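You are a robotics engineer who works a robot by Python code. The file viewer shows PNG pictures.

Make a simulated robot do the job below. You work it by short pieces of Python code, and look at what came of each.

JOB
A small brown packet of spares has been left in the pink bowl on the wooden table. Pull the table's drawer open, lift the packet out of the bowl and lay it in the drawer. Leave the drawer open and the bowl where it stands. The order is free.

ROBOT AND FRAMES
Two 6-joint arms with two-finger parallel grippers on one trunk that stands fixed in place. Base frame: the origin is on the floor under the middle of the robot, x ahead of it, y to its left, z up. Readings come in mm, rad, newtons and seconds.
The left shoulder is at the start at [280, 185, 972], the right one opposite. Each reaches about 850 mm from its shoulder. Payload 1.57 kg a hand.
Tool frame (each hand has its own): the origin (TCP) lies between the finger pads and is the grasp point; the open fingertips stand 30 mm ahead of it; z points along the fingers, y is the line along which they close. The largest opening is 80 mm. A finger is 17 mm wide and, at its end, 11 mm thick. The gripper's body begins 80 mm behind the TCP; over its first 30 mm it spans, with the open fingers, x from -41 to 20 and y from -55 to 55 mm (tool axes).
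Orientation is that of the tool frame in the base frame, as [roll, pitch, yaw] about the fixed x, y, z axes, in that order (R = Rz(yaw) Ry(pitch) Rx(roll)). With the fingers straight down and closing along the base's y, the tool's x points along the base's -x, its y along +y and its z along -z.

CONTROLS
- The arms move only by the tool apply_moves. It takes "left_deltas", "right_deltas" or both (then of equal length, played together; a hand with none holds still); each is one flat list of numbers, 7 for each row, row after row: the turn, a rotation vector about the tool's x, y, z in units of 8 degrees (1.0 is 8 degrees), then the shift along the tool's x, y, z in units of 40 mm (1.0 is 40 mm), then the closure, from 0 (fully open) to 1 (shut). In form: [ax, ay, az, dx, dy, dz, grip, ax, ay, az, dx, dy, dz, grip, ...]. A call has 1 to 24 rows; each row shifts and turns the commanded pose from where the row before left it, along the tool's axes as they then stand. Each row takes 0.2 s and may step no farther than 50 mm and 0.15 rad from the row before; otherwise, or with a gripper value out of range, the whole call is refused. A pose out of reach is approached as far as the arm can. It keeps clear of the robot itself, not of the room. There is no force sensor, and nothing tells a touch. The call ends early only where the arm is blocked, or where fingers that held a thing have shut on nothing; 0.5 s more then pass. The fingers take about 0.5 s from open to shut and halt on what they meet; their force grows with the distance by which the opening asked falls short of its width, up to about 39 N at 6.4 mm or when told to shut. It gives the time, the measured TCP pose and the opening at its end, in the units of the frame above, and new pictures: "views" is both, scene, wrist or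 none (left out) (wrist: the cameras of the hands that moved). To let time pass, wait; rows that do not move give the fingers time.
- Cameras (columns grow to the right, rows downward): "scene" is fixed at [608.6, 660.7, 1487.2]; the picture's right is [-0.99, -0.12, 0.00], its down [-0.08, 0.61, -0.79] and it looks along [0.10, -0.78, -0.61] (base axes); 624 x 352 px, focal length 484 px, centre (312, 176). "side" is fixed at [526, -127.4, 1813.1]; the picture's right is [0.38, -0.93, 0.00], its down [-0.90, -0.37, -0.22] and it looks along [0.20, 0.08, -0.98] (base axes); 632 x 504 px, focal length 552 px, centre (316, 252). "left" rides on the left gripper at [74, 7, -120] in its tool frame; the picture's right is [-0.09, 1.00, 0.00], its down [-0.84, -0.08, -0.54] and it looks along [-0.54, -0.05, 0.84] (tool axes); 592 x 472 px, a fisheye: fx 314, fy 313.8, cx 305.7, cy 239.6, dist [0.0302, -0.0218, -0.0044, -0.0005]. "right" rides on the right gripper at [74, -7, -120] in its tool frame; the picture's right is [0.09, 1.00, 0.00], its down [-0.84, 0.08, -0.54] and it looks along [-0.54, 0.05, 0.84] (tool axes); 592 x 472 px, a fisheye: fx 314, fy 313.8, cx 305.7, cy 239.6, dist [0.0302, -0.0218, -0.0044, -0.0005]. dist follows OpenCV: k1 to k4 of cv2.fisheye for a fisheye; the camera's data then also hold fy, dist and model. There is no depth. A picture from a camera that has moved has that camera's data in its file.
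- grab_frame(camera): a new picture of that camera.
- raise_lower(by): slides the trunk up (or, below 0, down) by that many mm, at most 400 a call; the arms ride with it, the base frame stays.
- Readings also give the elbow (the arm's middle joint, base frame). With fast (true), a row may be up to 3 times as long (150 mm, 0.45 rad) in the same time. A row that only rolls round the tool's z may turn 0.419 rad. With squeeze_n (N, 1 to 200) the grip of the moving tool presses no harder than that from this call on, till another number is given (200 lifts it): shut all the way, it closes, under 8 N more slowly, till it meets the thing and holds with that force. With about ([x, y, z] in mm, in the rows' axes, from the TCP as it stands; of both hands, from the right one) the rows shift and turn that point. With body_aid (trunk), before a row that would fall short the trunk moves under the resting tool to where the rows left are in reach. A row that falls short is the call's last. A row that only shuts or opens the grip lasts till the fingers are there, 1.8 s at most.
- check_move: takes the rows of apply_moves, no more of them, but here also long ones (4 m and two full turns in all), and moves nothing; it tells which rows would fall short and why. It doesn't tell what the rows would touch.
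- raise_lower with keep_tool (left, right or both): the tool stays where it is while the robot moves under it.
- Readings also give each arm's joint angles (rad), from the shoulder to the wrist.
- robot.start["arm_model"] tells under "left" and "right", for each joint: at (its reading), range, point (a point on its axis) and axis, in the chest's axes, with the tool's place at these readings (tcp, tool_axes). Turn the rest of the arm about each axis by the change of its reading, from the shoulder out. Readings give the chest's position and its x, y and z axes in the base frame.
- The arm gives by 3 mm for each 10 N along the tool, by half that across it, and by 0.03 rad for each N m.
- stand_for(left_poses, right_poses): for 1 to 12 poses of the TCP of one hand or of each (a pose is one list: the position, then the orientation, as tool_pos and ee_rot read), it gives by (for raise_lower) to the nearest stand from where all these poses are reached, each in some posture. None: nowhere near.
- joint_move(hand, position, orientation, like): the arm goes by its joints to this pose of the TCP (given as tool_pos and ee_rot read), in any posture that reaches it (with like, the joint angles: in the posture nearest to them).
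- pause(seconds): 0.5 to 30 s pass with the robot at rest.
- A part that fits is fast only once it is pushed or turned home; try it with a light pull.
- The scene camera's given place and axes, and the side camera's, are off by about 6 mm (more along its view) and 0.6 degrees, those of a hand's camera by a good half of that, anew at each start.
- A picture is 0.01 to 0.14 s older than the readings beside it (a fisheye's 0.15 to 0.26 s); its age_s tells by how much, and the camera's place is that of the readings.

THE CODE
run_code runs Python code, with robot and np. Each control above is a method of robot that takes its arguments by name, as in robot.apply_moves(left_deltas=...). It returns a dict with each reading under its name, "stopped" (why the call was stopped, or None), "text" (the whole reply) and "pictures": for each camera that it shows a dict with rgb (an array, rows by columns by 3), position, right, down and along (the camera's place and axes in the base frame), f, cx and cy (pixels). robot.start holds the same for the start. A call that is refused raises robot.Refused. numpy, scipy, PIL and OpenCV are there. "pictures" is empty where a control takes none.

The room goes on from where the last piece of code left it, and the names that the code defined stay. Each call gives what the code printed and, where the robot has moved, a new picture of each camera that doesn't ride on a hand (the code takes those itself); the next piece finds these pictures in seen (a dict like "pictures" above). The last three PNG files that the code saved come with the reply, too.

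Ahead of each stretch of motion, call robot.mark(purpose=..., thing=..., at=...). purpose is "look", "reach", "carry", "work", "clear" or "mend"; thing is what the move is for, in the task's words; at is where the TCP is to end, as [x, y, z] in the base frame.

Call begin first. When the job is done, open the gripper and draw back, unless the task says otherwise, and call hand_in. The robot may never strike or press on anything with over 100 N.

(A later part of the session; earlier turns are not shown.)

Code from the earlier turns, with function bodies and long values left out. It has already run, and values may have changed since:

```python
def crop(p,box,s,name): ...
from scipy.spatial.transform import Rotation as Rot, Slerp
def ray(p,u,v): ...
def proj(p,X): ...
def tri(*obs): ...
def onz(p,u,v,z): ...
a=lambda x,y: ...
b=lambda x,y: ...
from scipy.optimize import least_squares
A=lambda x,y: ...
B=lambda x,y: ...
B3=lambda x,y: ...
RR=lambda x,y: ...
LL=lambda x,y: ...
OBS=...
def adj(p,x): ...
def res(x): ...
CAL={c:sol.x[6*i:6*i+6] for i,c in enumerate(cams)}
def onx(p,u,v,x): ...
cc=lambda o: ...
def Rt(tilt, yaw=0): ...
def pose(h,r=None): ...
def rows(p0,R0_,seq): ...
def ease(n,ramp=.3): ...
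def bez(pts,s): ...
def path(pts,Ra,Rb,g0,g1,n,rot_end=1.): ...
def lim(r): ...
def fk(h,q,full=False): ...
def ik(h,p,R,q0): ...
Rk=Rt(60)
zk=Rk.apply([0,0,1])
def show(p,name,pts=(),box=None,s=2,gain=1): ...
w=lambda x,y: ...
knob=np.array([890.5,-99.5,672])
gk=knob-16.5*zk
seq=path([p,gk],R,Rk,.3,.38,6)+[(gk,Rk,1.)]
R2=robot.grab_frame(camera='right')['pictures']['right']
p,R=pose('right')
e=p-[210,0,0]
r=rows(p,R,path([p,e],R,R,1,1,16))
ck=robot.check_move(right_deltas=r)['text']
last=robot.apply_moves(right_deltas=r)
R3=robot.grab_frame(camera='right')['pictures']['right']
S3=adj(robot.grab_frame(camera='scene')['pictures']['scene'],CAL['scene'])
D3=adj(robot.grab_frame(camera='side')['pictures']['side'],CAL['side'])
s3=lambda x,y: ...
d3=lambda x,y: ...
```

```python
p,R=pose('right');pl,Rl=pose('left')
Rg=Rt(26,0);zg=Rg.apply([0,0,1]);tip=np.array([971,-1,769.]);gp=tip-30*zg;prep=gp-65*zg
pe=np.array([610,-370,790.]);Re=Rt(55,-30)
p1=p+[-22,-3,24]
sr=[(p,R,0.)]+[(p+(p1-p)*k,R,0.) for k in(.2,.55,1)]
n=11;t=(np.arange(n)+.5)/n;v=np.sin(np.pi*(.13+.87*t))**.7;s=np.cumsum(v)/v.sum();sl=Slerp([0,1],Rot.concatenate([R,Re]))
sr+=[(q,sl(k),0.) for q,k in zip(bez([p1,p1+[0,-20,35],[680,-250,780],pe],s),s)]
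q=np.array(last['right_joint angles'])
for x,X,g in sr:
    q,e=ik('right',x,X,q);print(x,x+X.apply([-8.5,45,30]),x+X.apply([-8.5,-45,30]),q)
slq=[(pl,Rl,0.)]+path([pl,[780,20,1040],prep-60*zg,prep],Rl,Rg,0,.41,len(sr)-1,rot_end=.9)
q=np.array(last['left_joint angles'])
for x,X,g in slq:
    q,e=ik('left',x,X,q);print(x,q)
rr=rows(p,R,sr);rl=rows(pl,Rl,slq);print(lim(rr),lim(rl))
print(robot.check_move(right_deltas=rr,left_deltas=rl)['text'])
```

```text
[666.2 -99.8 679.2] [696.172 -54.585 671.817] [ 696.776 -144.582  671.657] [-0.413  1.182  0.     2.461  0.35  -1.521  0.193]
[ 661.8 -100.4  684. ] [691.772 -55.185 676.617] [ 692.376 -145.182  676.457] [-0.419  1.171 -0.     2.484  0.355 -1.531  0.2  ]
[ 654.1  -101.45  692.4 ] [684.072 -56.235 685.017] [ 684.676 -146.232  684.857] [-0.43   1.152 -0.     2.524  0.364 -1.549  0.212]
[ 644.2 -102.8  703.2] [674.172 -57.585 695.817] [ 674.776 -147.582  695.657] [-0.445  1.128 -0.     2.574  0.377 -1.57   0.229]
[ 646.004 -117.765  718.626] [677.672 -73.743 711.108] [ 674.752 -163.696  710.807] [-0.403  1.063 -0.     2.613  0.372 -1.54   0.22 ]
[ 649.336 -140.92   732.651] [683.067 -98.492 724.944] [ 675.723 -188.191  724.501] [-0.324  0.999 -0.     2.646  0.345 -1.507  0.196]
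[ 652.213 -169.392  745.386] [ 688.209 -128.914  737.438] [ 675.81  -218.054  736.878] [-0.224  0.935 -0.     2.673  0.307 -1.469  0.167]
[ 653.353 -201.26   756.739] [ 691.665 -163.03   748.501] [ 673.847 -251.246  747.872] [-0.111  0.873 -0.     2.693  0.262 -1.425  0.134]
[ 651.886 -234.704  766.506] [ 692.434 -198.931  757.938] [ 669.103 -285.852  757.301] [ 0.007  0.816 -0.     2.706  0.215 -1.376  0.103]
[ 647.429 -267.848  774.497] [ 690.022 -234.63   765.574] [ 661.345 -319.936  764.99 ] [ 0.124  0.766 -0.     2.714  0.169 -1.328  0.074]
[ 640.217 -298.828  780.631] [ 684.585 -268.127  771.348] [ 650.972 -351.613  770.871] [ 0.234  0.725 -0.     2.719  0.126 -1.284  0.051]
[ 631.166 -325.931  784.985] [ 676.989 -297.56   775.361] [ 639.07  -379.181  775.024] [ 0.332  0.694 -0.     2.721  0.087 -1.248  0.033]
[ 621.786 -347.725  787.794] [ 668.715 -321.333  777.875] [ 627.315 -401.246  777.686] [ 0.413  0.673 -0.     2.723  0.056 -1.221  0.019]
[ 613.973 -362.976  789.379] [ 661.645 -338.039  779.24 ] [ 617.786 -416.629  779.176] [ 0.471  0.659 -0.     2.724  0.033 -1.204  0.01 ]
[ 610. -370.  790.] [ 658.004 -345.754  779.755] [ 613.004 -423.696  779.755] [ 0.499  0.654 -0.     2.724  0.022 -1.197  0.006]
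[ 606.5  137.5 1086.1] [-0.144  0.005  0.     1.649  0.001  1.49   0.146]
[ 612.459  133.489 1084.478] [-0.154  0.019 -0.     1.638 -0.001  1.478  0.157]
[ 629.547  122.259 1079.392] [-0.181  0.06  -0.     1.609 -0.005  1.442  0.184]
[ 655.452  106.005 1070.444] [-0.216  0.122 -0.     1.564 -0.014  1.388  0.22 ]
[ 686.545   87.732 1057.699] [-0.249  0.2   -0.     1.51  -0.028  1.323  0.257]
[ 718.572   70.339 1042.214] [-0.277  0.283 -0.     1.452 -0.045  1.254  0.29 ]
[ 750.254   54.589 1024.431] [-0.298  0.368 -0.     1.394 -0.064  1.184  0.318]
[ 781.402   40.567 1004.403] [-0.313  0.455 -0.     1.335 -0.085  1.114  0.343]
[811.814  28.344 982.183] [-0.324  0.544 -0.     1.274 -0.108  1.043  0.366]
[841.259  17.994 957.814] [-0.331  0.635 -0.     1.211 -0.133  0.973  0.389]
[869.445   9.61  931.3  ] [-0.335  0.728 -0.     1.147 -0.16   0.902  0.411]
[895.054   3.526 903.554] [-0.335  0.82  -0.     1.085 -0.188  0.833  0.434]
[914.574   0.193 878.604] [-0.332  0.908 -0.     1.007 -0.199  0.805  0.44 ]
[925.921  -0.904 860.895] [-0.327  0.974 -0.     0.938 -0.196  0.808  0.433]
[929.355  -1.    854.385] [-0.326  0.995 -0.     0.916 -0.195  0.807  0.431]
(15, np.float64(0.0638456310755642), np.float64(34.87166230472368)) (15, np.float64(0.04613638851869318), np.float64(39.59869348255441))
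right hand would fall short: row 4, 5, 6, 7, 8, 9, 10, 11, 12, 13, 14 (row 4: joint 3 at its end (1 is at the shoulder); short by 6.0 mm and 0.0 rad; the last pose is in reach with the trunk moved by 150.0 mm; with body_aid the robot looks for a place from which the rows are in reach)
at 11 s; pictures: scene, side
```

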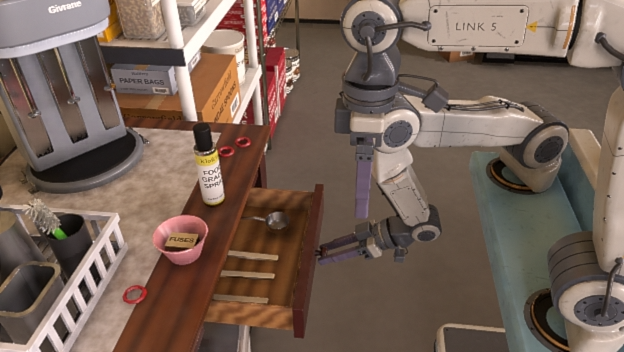

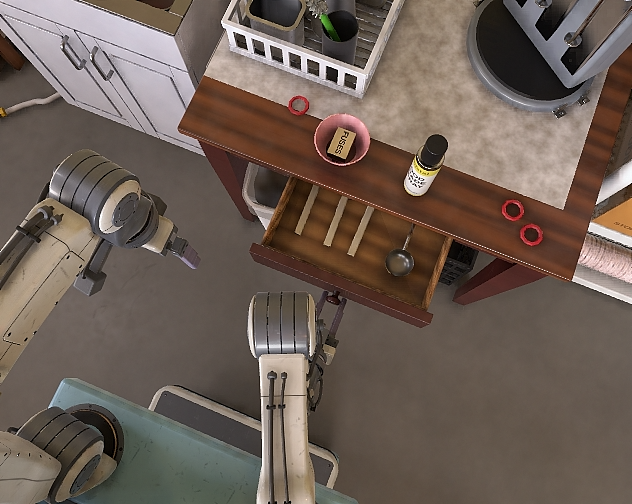

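```python
pe=np.array([575,-385,625.]);Re=Rt(40,-34)
sr=[(p,R,0.)]+path([p,p+[-75,0,-28],[630,-130,620],[640,-270,618],pe],R,Re,0,0,14)
q=np.array(last['right_joint angles'])
for x,X,g in sr:
    q,e=ik('right',x,X,q);print(x,x+X.apply([-8.5,45,30]),x+X.apply([0,0,-225]),q)
rr=rows(p,R,sr);print(lim(rr),lim(rl))
print(robot.check_move(right_deltas=rr,left_deltas=rl)['text'])
```

```text
[666.2 -99.8 679.2] [696.172 -54.585 671.817] [ 470.7   -101.311  790.567] [-0.413  1.182  0.     2.461  0.35  -1.521  0.193]
[660.887 -99.864 677.125] [691.268 -54.939 669.643] [466.035 -99.607 789.632] [-0.43   1.191 -0.     2.469  0.371 -1.526  0.213]
[ 646.217 -101.125  670.145] [677.751 -57.053 662.367] [453.356 -95.859 785.911] [-0.474  1.219 -0.     2.486  0.425 -1.537  0.269]
[ 628.449 -110.027  656.215] [661.668 -67.303 647.943] [438.972 -97.331 776.889] [-0.503  1.275 -0.     2.496  0.473 -1.556  0.341]
[ 621.707 -134.377  641.619] [656.851 -93.36  632.685] [ 436.875 -113.02   768.135] [-0.429  1.323 -0.     2.494  0.443 -1.574  0.354]
[ 621.531 -163.744  632.913] [ 658.55  -124.592  623.217] [ 442.164 -133.748  765.399] [-0.306  1.337 -0.     2.493  0.376 -1.573  0.323]
[ 621.601 -193.956  627.708] [ 660.366 -156.759  617.177] [ 448.341 -155.69   766.061] [-0.172  1.333 -0.     2.492  0.304 -1.555  0.277]
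[ 620.324 -224.431  624.574] [ 660.699 -189.271  613.135] [ 453.79  -178.295  768.668] [-0.038  1.318 -0.     2.493  0.236 -1.522  0.226]
[ 617.18  -254.884  622.847] [ 659.024 -221.836  610.433] [ 457.965 -201.311  772.532] [ 0.091  1.295 -0.     2.492  0.174 -1.476  0.176]
[ 611.927 -285.083  622.158] [ 655.093 -254.213  608.704] [ 460.594 -224.536  777.262] [ 0.215  1.267 -0.     2.489  0.121 -1.419  0.129]
[ 604.408 -314.808  622.268] [ 648.743 -286.173  607.716] [ 461.488 -247.777  782.598] [ 0.333  1.236 -0.     2.485  0.076 -1.354  0.086]
[ 594.868 -342.836  622.975] [ 640.181 -316.407  607.309] [ 460.547 -270.033  788.15 ] [ 0.44   1.204 -0.     2.479  0.04  -1.287  0.05 ]
[ 585.127 -365.482  623.926] [ 631.141 -340.918  607.295] [ 458.301 -288.253  792.97 ] [ 0.525  1.177 -0.     2.473  0.016 -1.229  0.022]
[ 577.755 -380.016  624.704] [ 624.173 -356.697  607.418] [ 456.04  -300.058  796.218] [ 0.579  1.159 -0.     2.469  0.002 -1.19   0.004]
[ 575. -385.  625.] [ 621.549 -362.118  607.482] [ 455.099 -304.125  797.36 ] [ 0.597  1.153 -0.     2.467 -0.002 -1.177 -0.002]
(15, np.float64(0.06324074837792577), np.float64(30.663310887077202)) (15, np.float64(0.04613638851869318), np.float64(39.59869348255441))
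every row is in reach
at 11 s; pictures: scene, side
```

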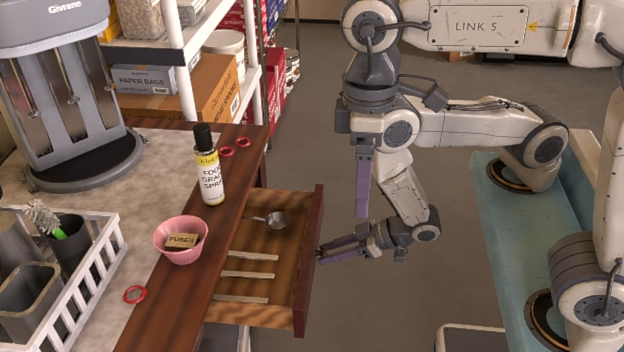

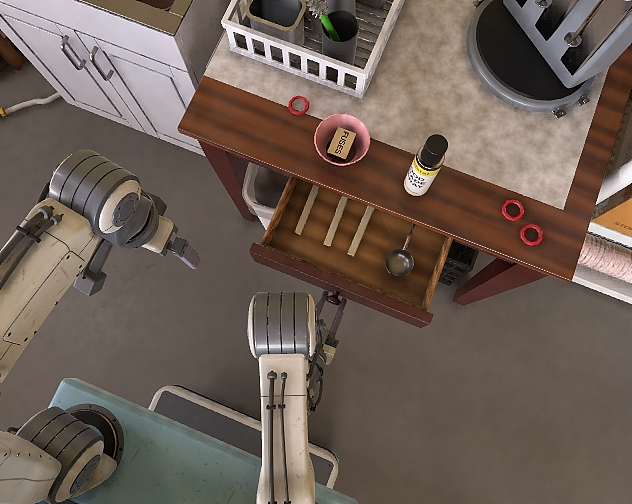

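```python
sr=[(p,R,0.)]+path([p,p+[-78,0,-28],[628,-125,620],[640,-270,618],pe],R,Re,0,0,12)
rr=rows(p,R,sr);print(lim(rr));ck=robot.check_move(right_deltas=rr)['text'];assert 'every row' in ck,ck
robot.mark(purpose='clear',thing="the drawer's knob",at=pe.tolist())
last=robot.apply_moves(right_deltas=rr);print(last['stopped'],last['right_tool_pos'],last['right_opening'])
assert last['stopped'] is None
pl,Rl=pose('left')
rl=rows(pl,Rl,path([pl,[780,20,1040],prep-60*zg,prep],Rl,Rg,0,.40,14,rot_end=.9));ck=robot.check_move(left_deltas=rl)['text'];assert 'every row' in ck,ck
robot.mark(purpose='reach',thing='the brown packet of spares',at=gp.tolist())
last=robot.apply_moves(left_deltas=rl);print(last['text'],prep)
L1=robot.grab_frame(camera='left')['pictures']['left']
PK=np.array([[996,-20.7,782],[937.8,-21.4,782],[937.6,18.6,782],[995.9,18.1,782]])
def tipsof(h):
    p,R=pose(h);o=last[h+'_opening']/2
    return [p+R.apply([x,y,30]) for x in(-8.5,8.5) for y in(-o,o)]
def fixed():
    return [adj(robot.grab_frame(camera=c)['pictures'][c],CAL[c]) for c in('scene','side')]
S4,D4=fixed()
show(L1,'a.png',list(PK)+tipsof('left'),box=(170,100,450,340),s=5,gain=1.2)
show(S4,'b.png',list(PK)+tipsof('left'),box=(135,150,265,280),s=8,gain=1.3)
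show(D4,'c.png',list(PK)+tipsof('left'),box=(280,90,390,200),s=9,gain=1.3)
```

```text
(13, np.float64(0.07367344864264307), np.float64(35.91285112182941))
None [571.3, -386.6, 625.4] 80.1
t: 17.6
left_tool_pos: [929.8, -0.1, 853.9]
left_ee_rot: [-3.141, 0.452, -3.14]
left_opening: 49.3
left_joint angles: [-0.325, 0.998, 0.0, 0.911, -0.194, 0.813, 0.428]
left_elbow: [561.2, 89.9, 1122.1]
right_tool_pos: [571.2, -386.7, 625.4]
right_ee_rot: [-3.139, 0.696, 2.549]
right_opening: 80.1
right_joint angles: [0.611, 1.154, 0.0, 2.471, -0.01, -1.178, -0.01]
right_elbow: [538.6, -367.6, 1073.4]
left joints allow a turn about the tool's z of: [3.316, -2.443]
trunk travel left (down, up): [-567.0, 423.0]
chest position: [279.9, -0.1, 971.3]
chest axes: [[1.0, 0.0, -0.0001], [0.0, 1.0, 0.0001], [0.0001, -0.0001, 1.0]] [929.355  -1.    854.385]
at 18 s; pictures: scene, side, a.png, b.png, c.png
```

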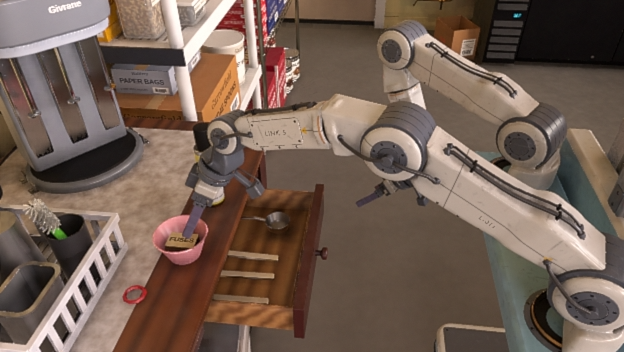

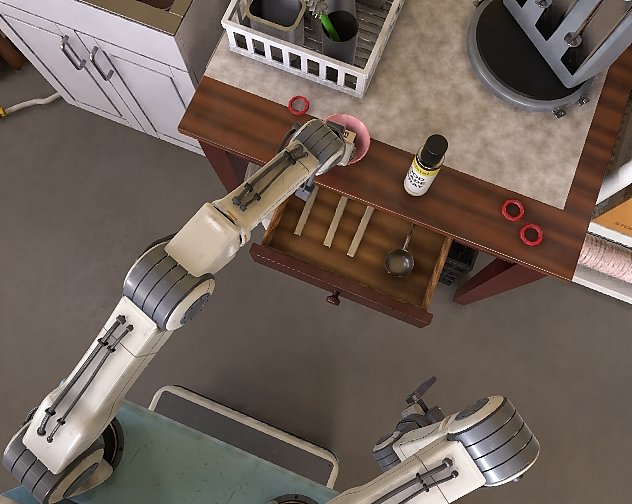

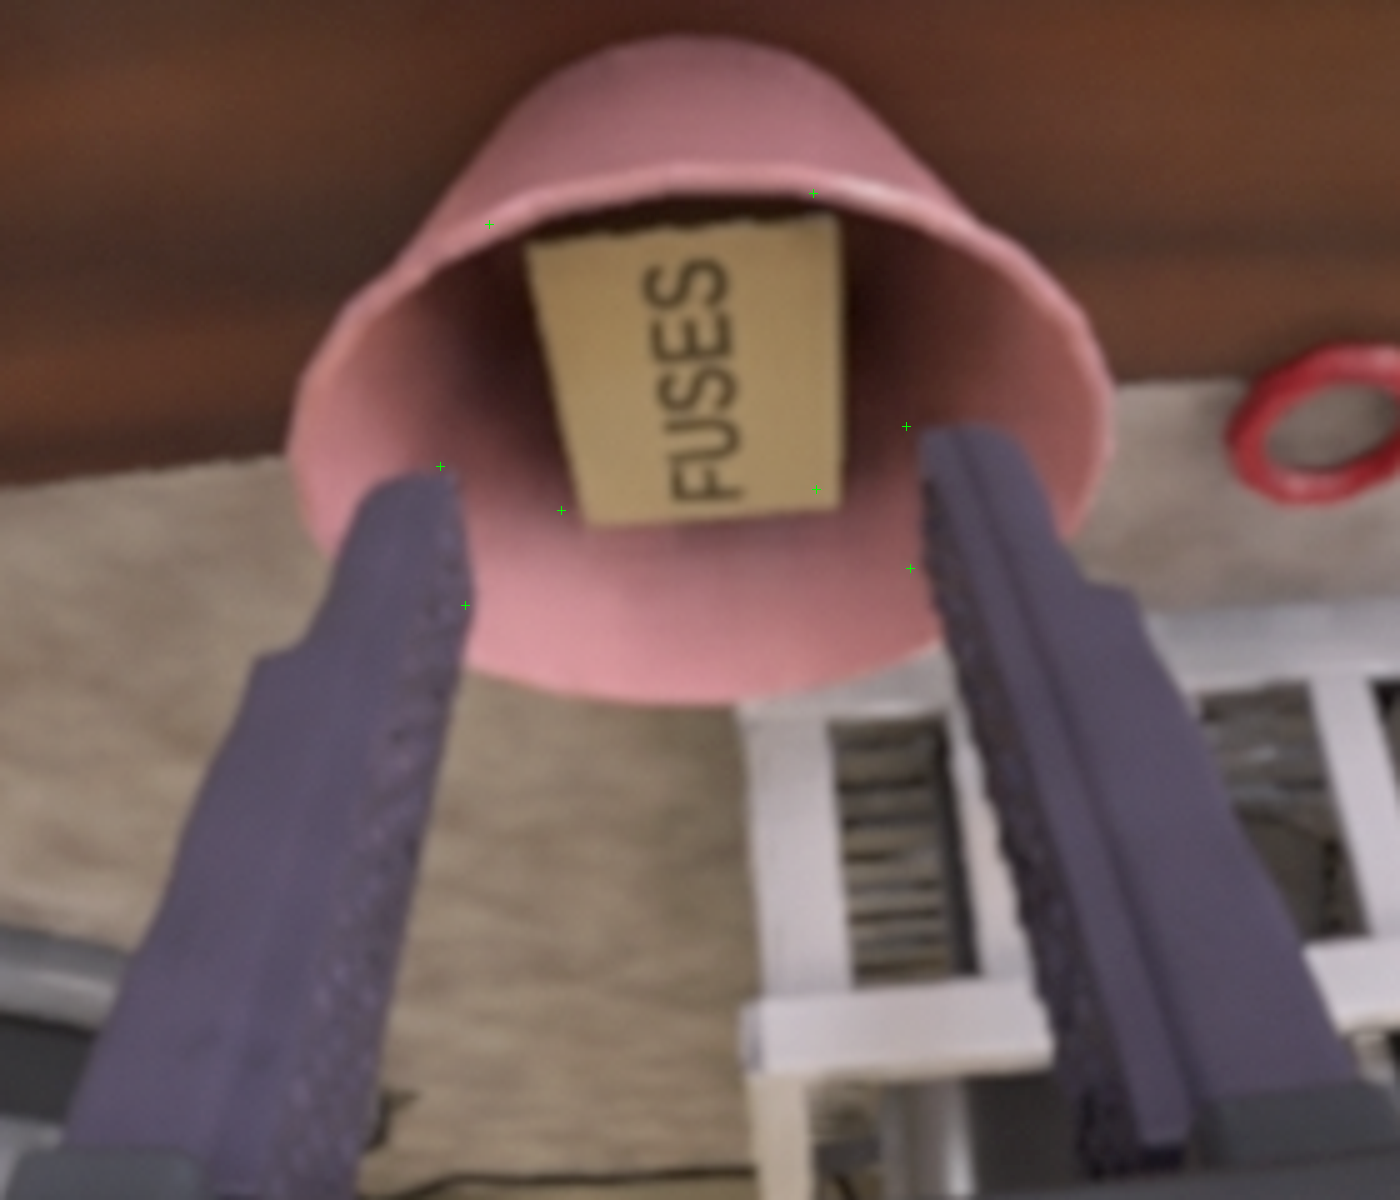

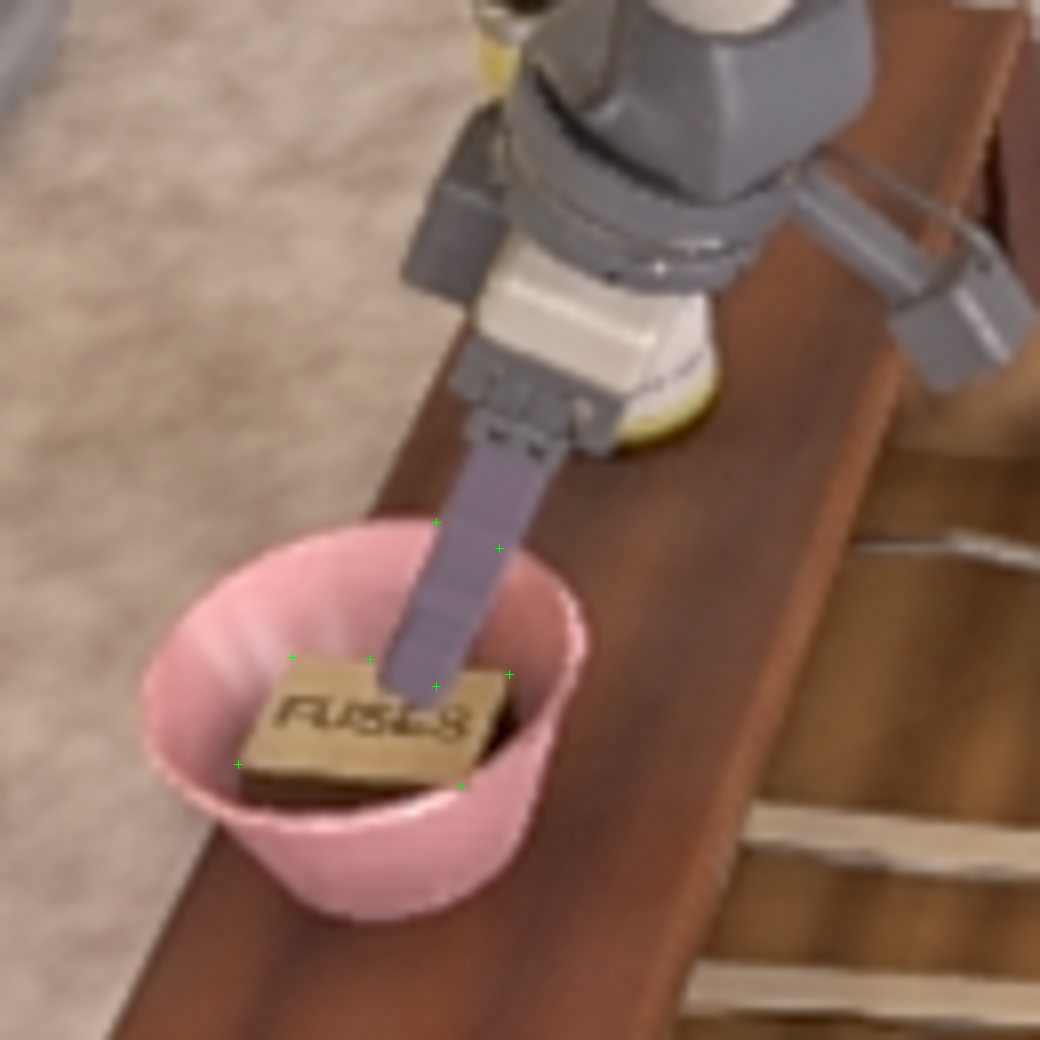

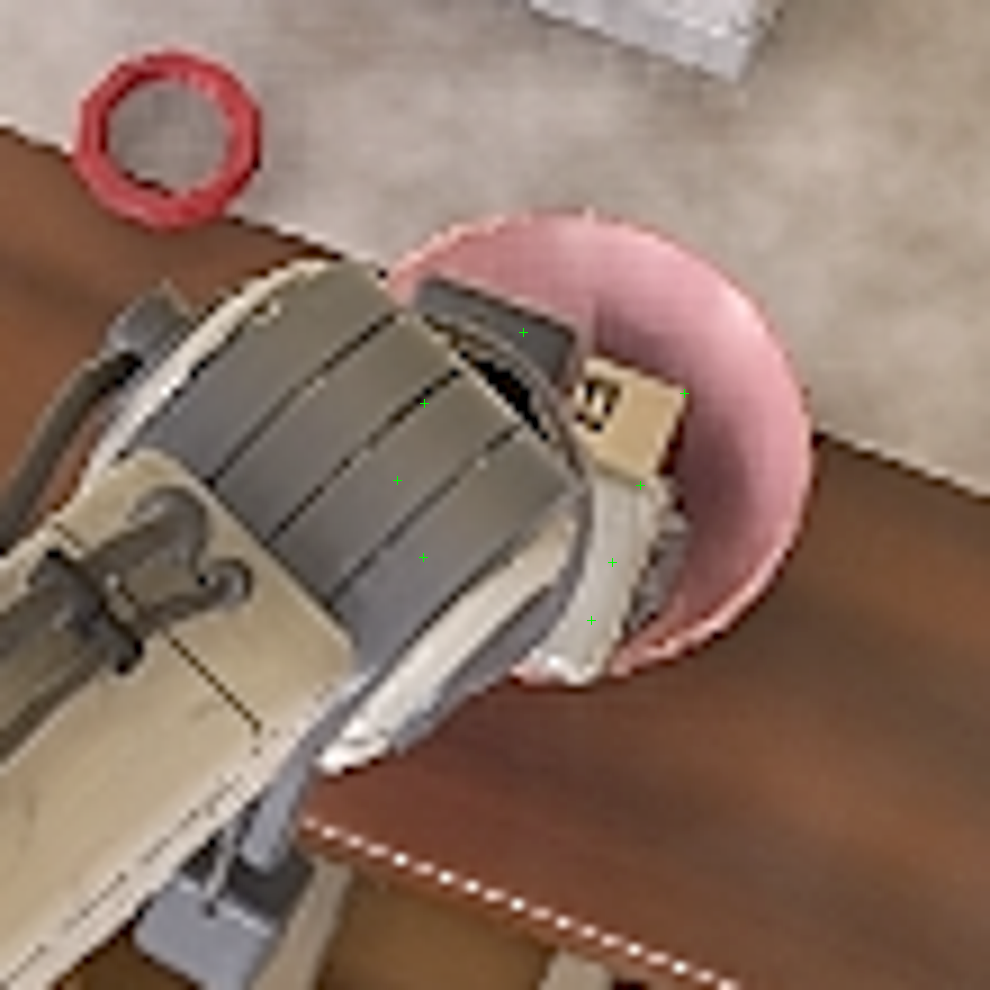

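```python
l1=lambda x,y:(L1,170+(x-13)/5-.5,100+y/5-.5)
for (x,y),n in zip([(584,528),(528,243),(837,214),(839,508)],['p1','p2','p3','p4']):
    print(n,onz(*l1(x,y),782),*tri(l1(x,y),*[cc(o) for o in OBS[n][:2]]))
def circ(pts):
    pts=np.array(pts)[:,:2];s=least_squares(lambda c:np.linalg.norm(pts-c[:2],axis=1)-c[2],[*pts.mean(0),50]);return s.x,np.abs(s.fun).max()
for z in (795,800,805):
    print(z,circ([onz(*l1(x,y),z) for x,y in[(286,450),(345,305),(690,162),(1075,300),(1115,410),(1075,530),(690,705),(490,672)]]),
      circ([onz(*cc(A(x,y)),z) for x,y in[(263,695),(543,650),(420,575),(370,765)]]),circ([onz(*cc(B(x,y)),z) for x,y in[(220,300),(500,295),(360,166),(360,431)]]))
print('base',onz(*l1(685,35),742))
```

```text
p1 [1000.392  -19.878  782.   ] [995.655 -19.945 783.897] [1.553 2.367 1.409]
p2 [941.371 -18.85  782.   ] [937.775 -20.062 783.794] [2.262 0.439 2.113]
p3 [941.105  19.832 782.   ] [937.649  19.211 783.631] [1.572 0.657 1.599]
p4 [1000.585   19.483  782.   ] [995.62   19.056 783.854] [1.612 1.168 1.181]
795 (array([976.872,  -0.261,  56.633]), np.float64(0.8332576847391806)) (array([969.104,  -7.514,  55.402]), np.float64(0.5196983975237188)) (array([968.087,  -0.679,  55.944]), np.float64(0.4463750027820552))
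800 (array([970.756,  -0.005,  54.552]), np.float64(0.8026458059394059)) (array([966.532,  -2.709,  55.004]), np.float64(0.5159643416362059)) (array([965.914,  -1.302,  55.669]), np.float64(0.4441815516271319))
805 (array([964.641,   0.251,  52.472]), np.float64(0.772033769169397)) (array([963.961,   2.097,  54.606]), np.float64(0.5122302466355393)) (array([963.742,  -1.924,  55.394]), np.float64(0.4419880828485674))
base [939.666   2.488 742.   ]
at 18 s; pictures: none, as the robot has not moved
```

```python
tip=np.array([971,0,769.5]);gp=tip-30*zg
pl,Rl=pose('left')
rl=rows(pl,Rl,path([pl,gp],Rl,Rg,.4,.4,7)+[(gp,Rg,1.)]);ck=robot.check_move(left_deltas=rl)['text'];assert 'every row' in ck,ck
robot.mark(purpose='reach',thing='the brown packet of spares',at=gp.tolist())
last=robot.apply_moves(left_deltas=rl,squeeze_n=14);print(last['text'],gp)
L2=robot.grab_frame(camera='left')['pictures']['left']
S5,D5=fixed()
show(L2,'a.png',box=(150,90,470,380),s=4,gain=1.3)
show(S5,'b.png',list(PK),box=(135,150,265,280),s=8,gain=1.3)
```

```text
t: 20.7
left_tool_pos: [957.8, -1.1, 797.9]
left_ee_rot: [3.14, 0.456, 3.138]
left_opening: 39.5
left_joint angles: [-0.312, 1.203, 0.0, 0.688, -0.185, 0.822, 0.405]
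left_elbow: [582.4, 86.1, 1057.7]
right_tool_pos: [571.2, -386.7, 625.4]
right_ee_rot: [-3.139, 0.696, 2.549]
right_opening: 80.1
right_joint angles: [0.611, 1.154, 0.0, 2.471, -0.01, -1.178, -0.01]
right_elbow: [538.6, -367.6, 1073.4]
left joints allow a turn about the tool's z of: [3.316, -2.618]
trunk travel left (down, up): [-567.0, 423.0]
chest position: [279.9, -0.1, 971.3]
chest axes: [[1.0, 0.0, -0.0001], [0.0, 1.0, 0.0001], [0.0001, -0.0001, 1.0]] [957.849   0.    796.464]
at 21 s; pictures: scene, side, a.png, b.png
```

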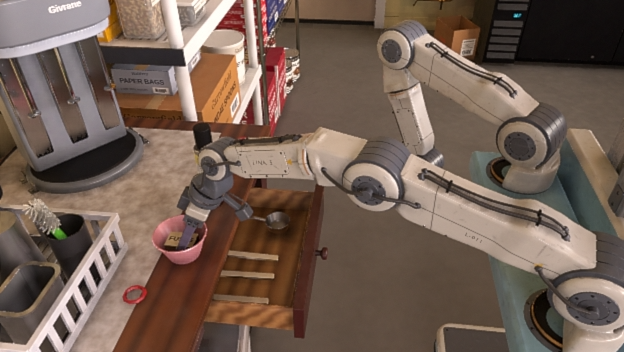

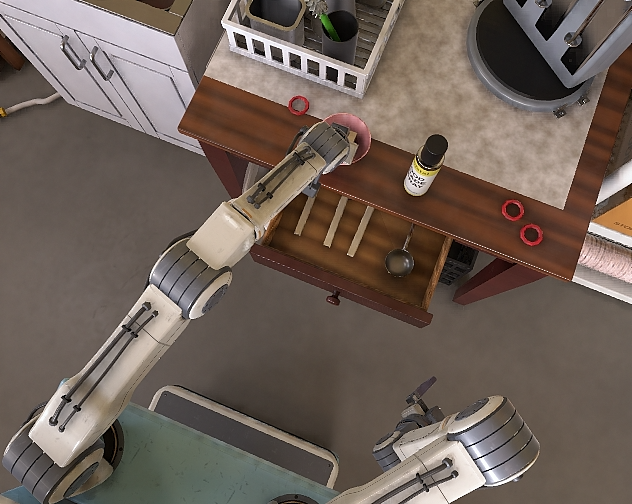

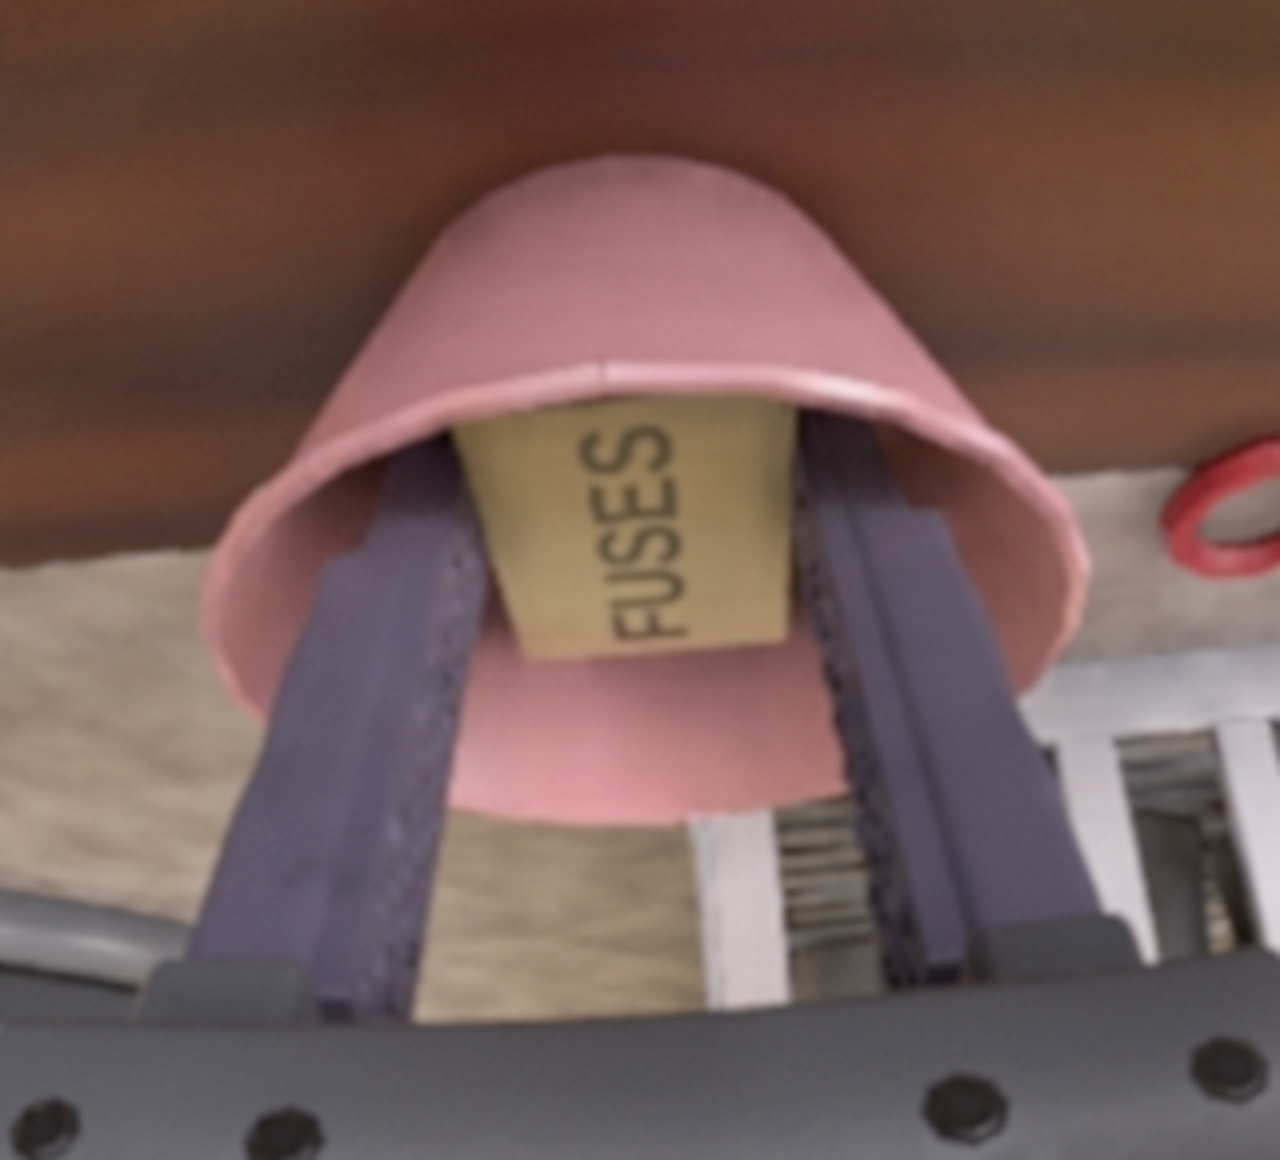

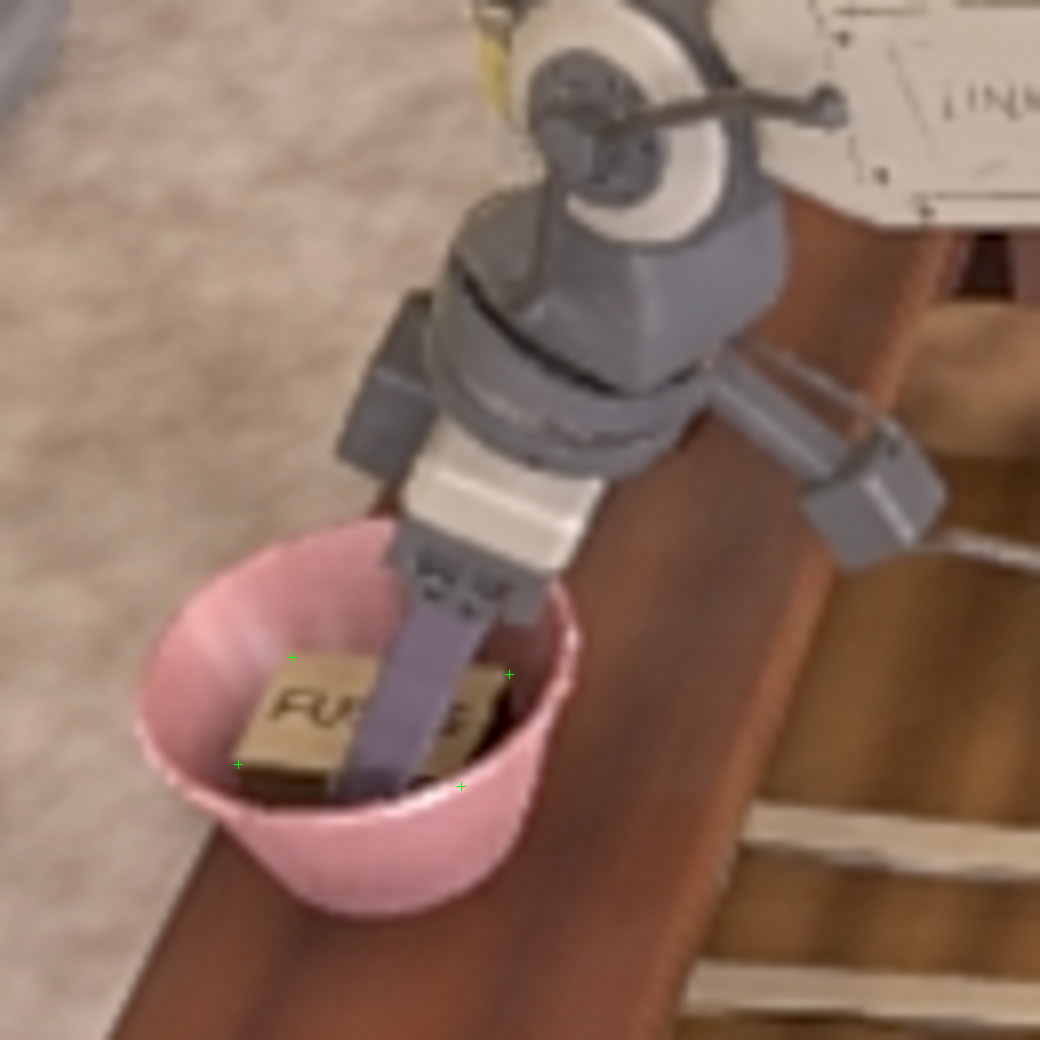

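```python
pl,Rl=pose('left');G0=pl.copy();up=pl+[-3,0,62]
rl=rows(pl,Rl,path([pl,pl+[0,0,40],up],Rl,Rg,1,1,6));ck=robot.check_move(left_deltas=rl)['text'];assert 'every row' in ck,ck
robot.mark(purpose='carry',thing='the brown packet of spares',at=up.tolist())
last=robot.apply_moves(left_deltas=rl);print(last['stopped'],last['left_tool_pos'],last['left_ee_rot'],last['left_opening'])
L3=robot.grab_frame(camera='left')['pictures']['left']
S6,D6=fixed();dl=pose('left')[0]-G0
show(L3,'a.png',box=(150,60,470,350),s=4,gain=1.5)
show(S6,'b.png',list(PK+dl)+list(PK+dl-[0,0,20]),box=(135,180,225,270),s=12,gain=1.4)
```

```text
None [954.4, 0.2, 858.9] [3.14, 0.456, 3.136] 39.5
at 22 s; pictures: scene, side, a.png, b.png
```

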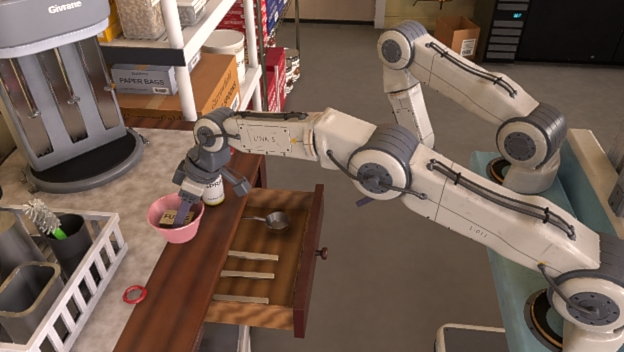

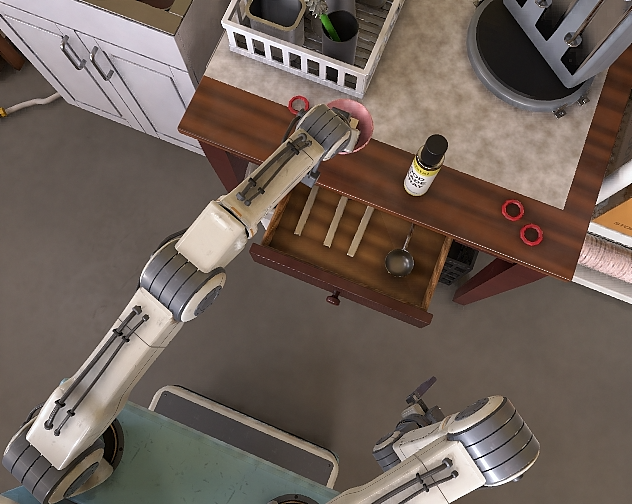

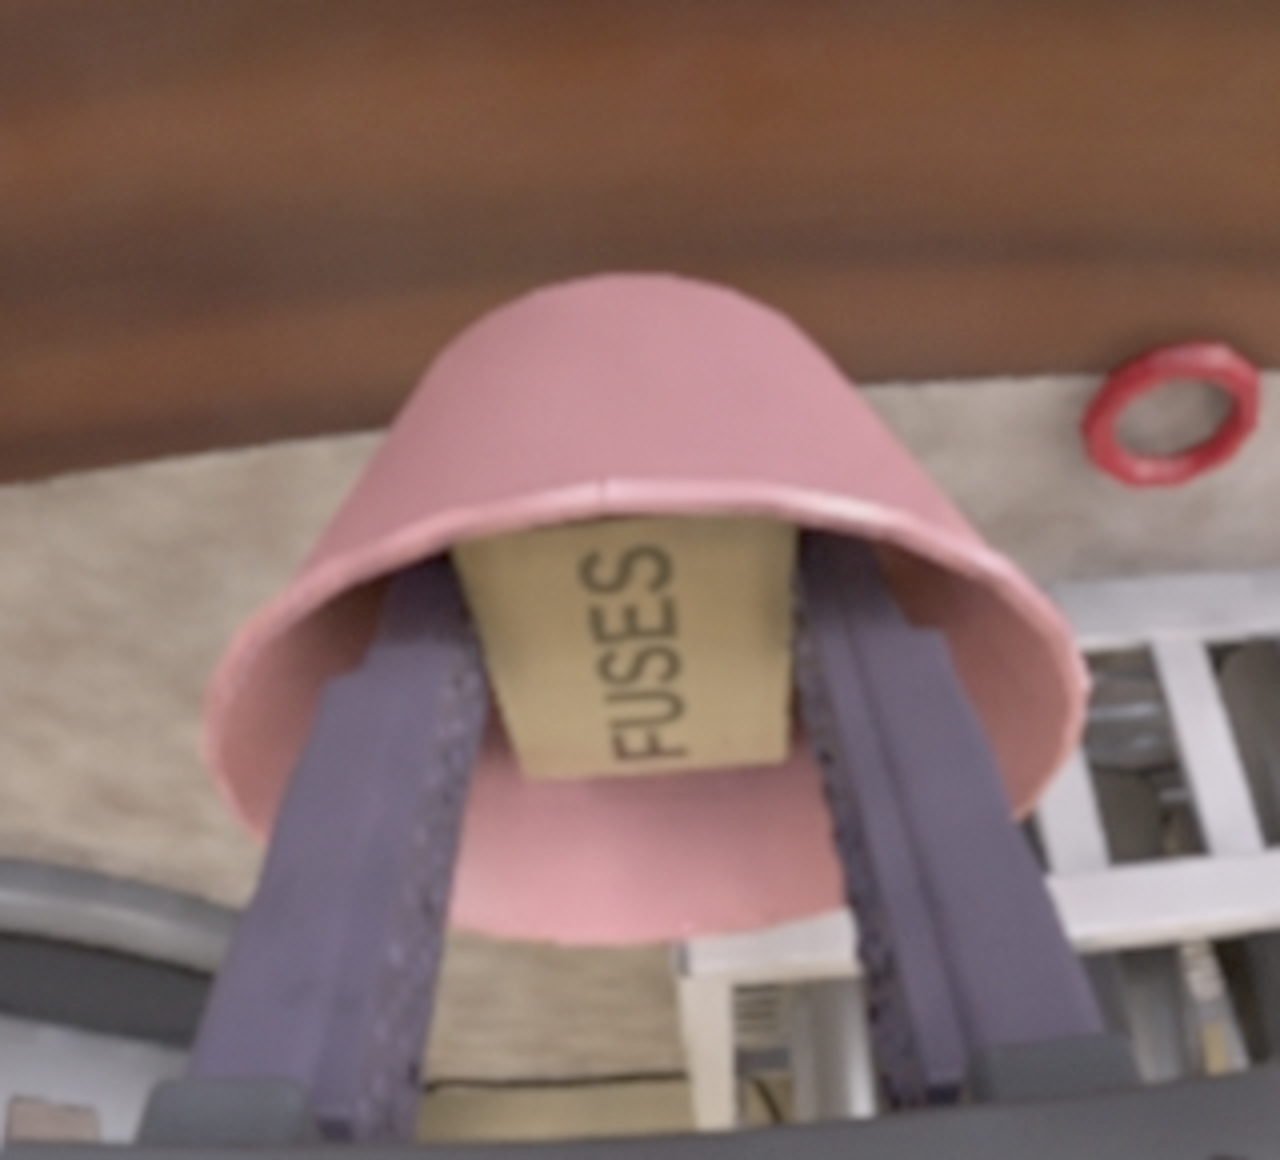

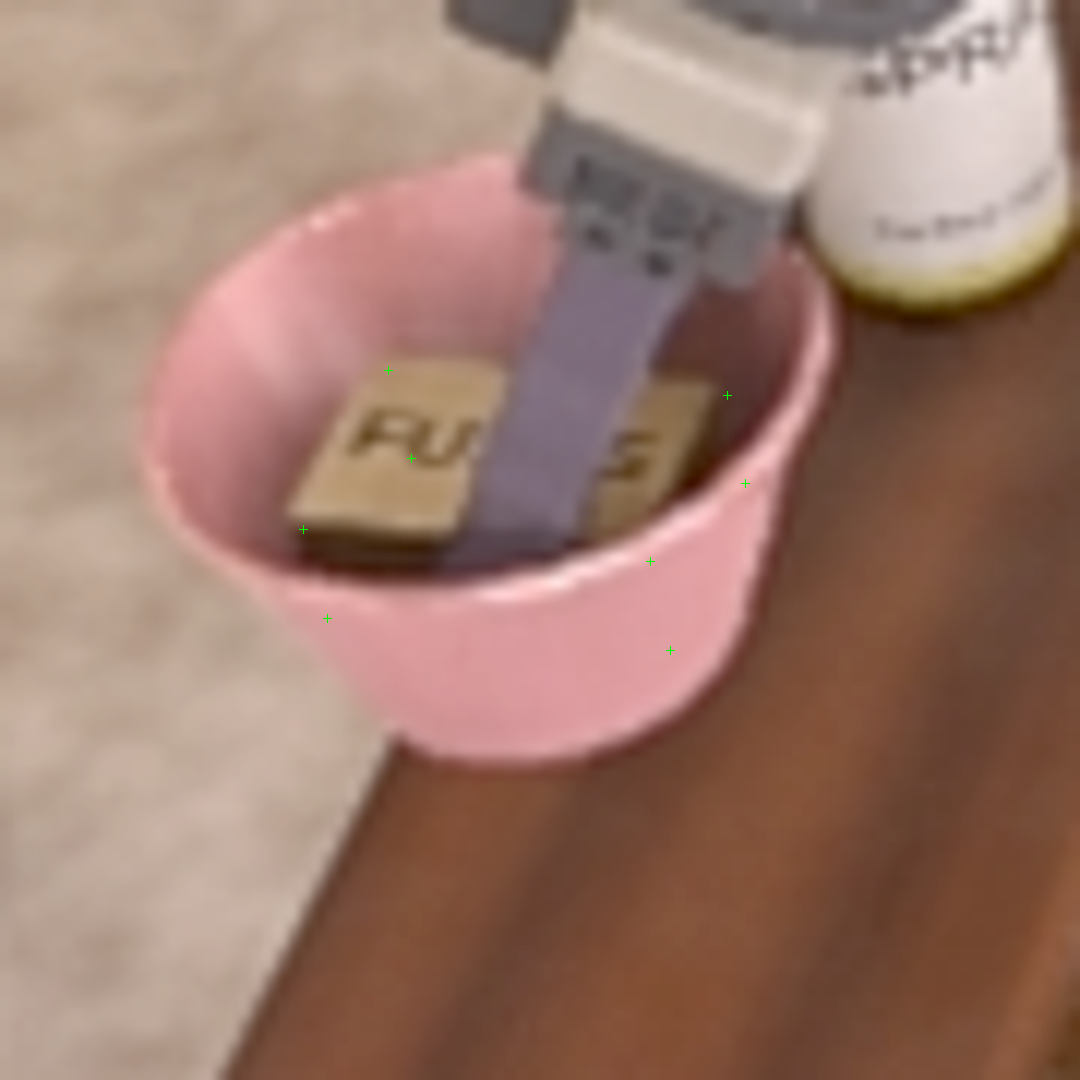

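```python
pl,Rl=pose('left');dn=np.array([957.3,-0.5,797.4])
rl=rows(pl,Rl,path([pl,dn+[0,0,35],dn],Rl,Rg,1,1,7))
robot.mark(purpose='mend',thing='the pink bowl',at=dn.tolist())
last=robot.apply_moves(left_deltas=rl);print(last['stopped'],last['left_tool_pos'],last['left_ee_rot'],last['left_opening'])
L4=robot.grab_frame(camera='left')['pictures']['left']
S7,D7=fixed()
show(L4,'a.png',box=(150,90,470,380),s=4,gain=1.3)
show(S7,'b.png',list(PK),box=(135,150,265,280),s=8,gain=1.3)
# plan only: right fingertips as a stop over the bowl's right rim
Rs=Rt(72,25);zs=Rs.apply([0,0,1]);edge=np.array([968,-57,805.5]);ps=edge-Rs.apply([8.5,0,30])
p,R=pose('right');pp=ps-25*zs+[0,0,8]
sr=path([p,[660,-420,700],[760,-330,860],pp-90*zs,pp],R,Rs,0,1,16)
q=np.array(last['right_joint angles'])
for x,X,g in sr:
    q,e=ik('right',x,X,q);print(x,x+X.apply([8.5,51-40*g,30]),x+X.apply([97,0,-130]),q)
rr=rows(p,R,sr);print(lim(rr),robot.check_move(right_deltas=rows(p,R,sr+[(ps,Rs,1)]))['text'])
```

```text
None [957.2, -2.9, 798.7] [3.14, 0.452, -3.138] 39.5
[ 576.698 -388.55   630.041] [ 615.223 -353.401  601.742] [ 444.579 -301.835  666.566] [ 0.615  1.133 -0.     2.47  -0.025 -1.164 -0.015]
[ 592.125 -391.943  644.285] [ 629.134 -356.688  616.746] [ 456.062 -310.226  677.725] [ 0.621  1.078 -0.     2.461 -0.067 -1.118 -0.021]
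[ 615.301 -392.003  667.657] [ 650.024 -356.751  641.201] [ 473.647 -318.315  696.175] [ 0.614  0.995 -0.     2.451 -0.124 -1.055 -0.015]
[ 642.941 -384.674  697.147] [ 674.945 -349.692  671.892] [ 495.222 -321.452  719.304] [ 0.586  0.901 -0.     2.441 -0.184 -0.99   0.008]
[ 671.657 -369.184  727.983] [ 700.897 -334.809  703.869] [ 518.515 -317.88   742.962] [ 0.539  0.811 -0.     2.43  -0.24  -0.935  0.043]
[ 699.198 -347.458  756.365] [ 725.921 -313.983  733.241] [ 541.919 -308.537  763.952] [ 0.479  0.738 -0.     2.413 -0.285 -0.893  0.081]
[ 725.675 -320.914  781.49 ] [ 750.177 -288.587  759.223] [ 565.61  -294.679  781.567] [ 0.411  0.682 -0.     2.389 -0.318 -0.864  0.116]
[ 751.338 -290.641  802.993] [ 773.943 -259.667  781.479] [ 589.861 -277.289  795.508] [ 0.337  0.646 -0.     2.355 -0.342 -0.845  0.145]
[ 776.452 -257.554  820.661] [ 797.506 -228.089  799.824] [ 614.951 -257.167  805.626] [ 0.262  0.63  -0.     2.31  -0.359 -0.834  0.166]
[ 801.336 -222.461  834.34 ] [ 821.199 -194.612  814.133] [ 641.197 -235.012  811.831] [ 0.187  0.634 -0.     2.251 -0.372 -0.828  0.18 ]
[ 826.417 -186.151  843.852] [ 845.455 -159.975  824.258] [ 669.014 -211.502  814.009] [ 0.116  0.657 -0.     2.177 -0.387 -0.827  0.19 ]
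[ 852.215 -149.723  848.875] [ 870.794 -125.219  829.903] [ 698.877 -187.568  811.937] [ 0.053  0.702 -0.     2.083 -0.408 -0.826  0.199]
[ 877.531 -117.337  849.048] [896.    -94.328 830.681] [ 729.059 -166.311  805.845] [ 0.004  0.762 -0.     1.975 -0.439 -0.824  0.211]
[900.18  -93.731 845.404] [918.766 -71.869 827.559] [ 756.372 -151.357  797.368] [-0.025  0.827 -0.     1.865 -0.479 -0.819  0.228]
[916.762 -81.303 840.714] [935.517 -60.148 823.23 ] [ 776.318 -144.371  789.658] [-0.036  0.88  -0.     1.778 -0.518 -0.813  0.248]
[922.973 -77.996 838.58 ] [941.802 -57.079 821.225] [ 783.754 -142.916  786.5  ] [-0.037  0.901 -0.     1.744 -0.535 -0.811  0.258]
(16, np.float64(0.09262155322033692), np.float64(45.14299259763444)) every row is in reach
at 24 s; pictures: scene, side, a.png, b.png
```

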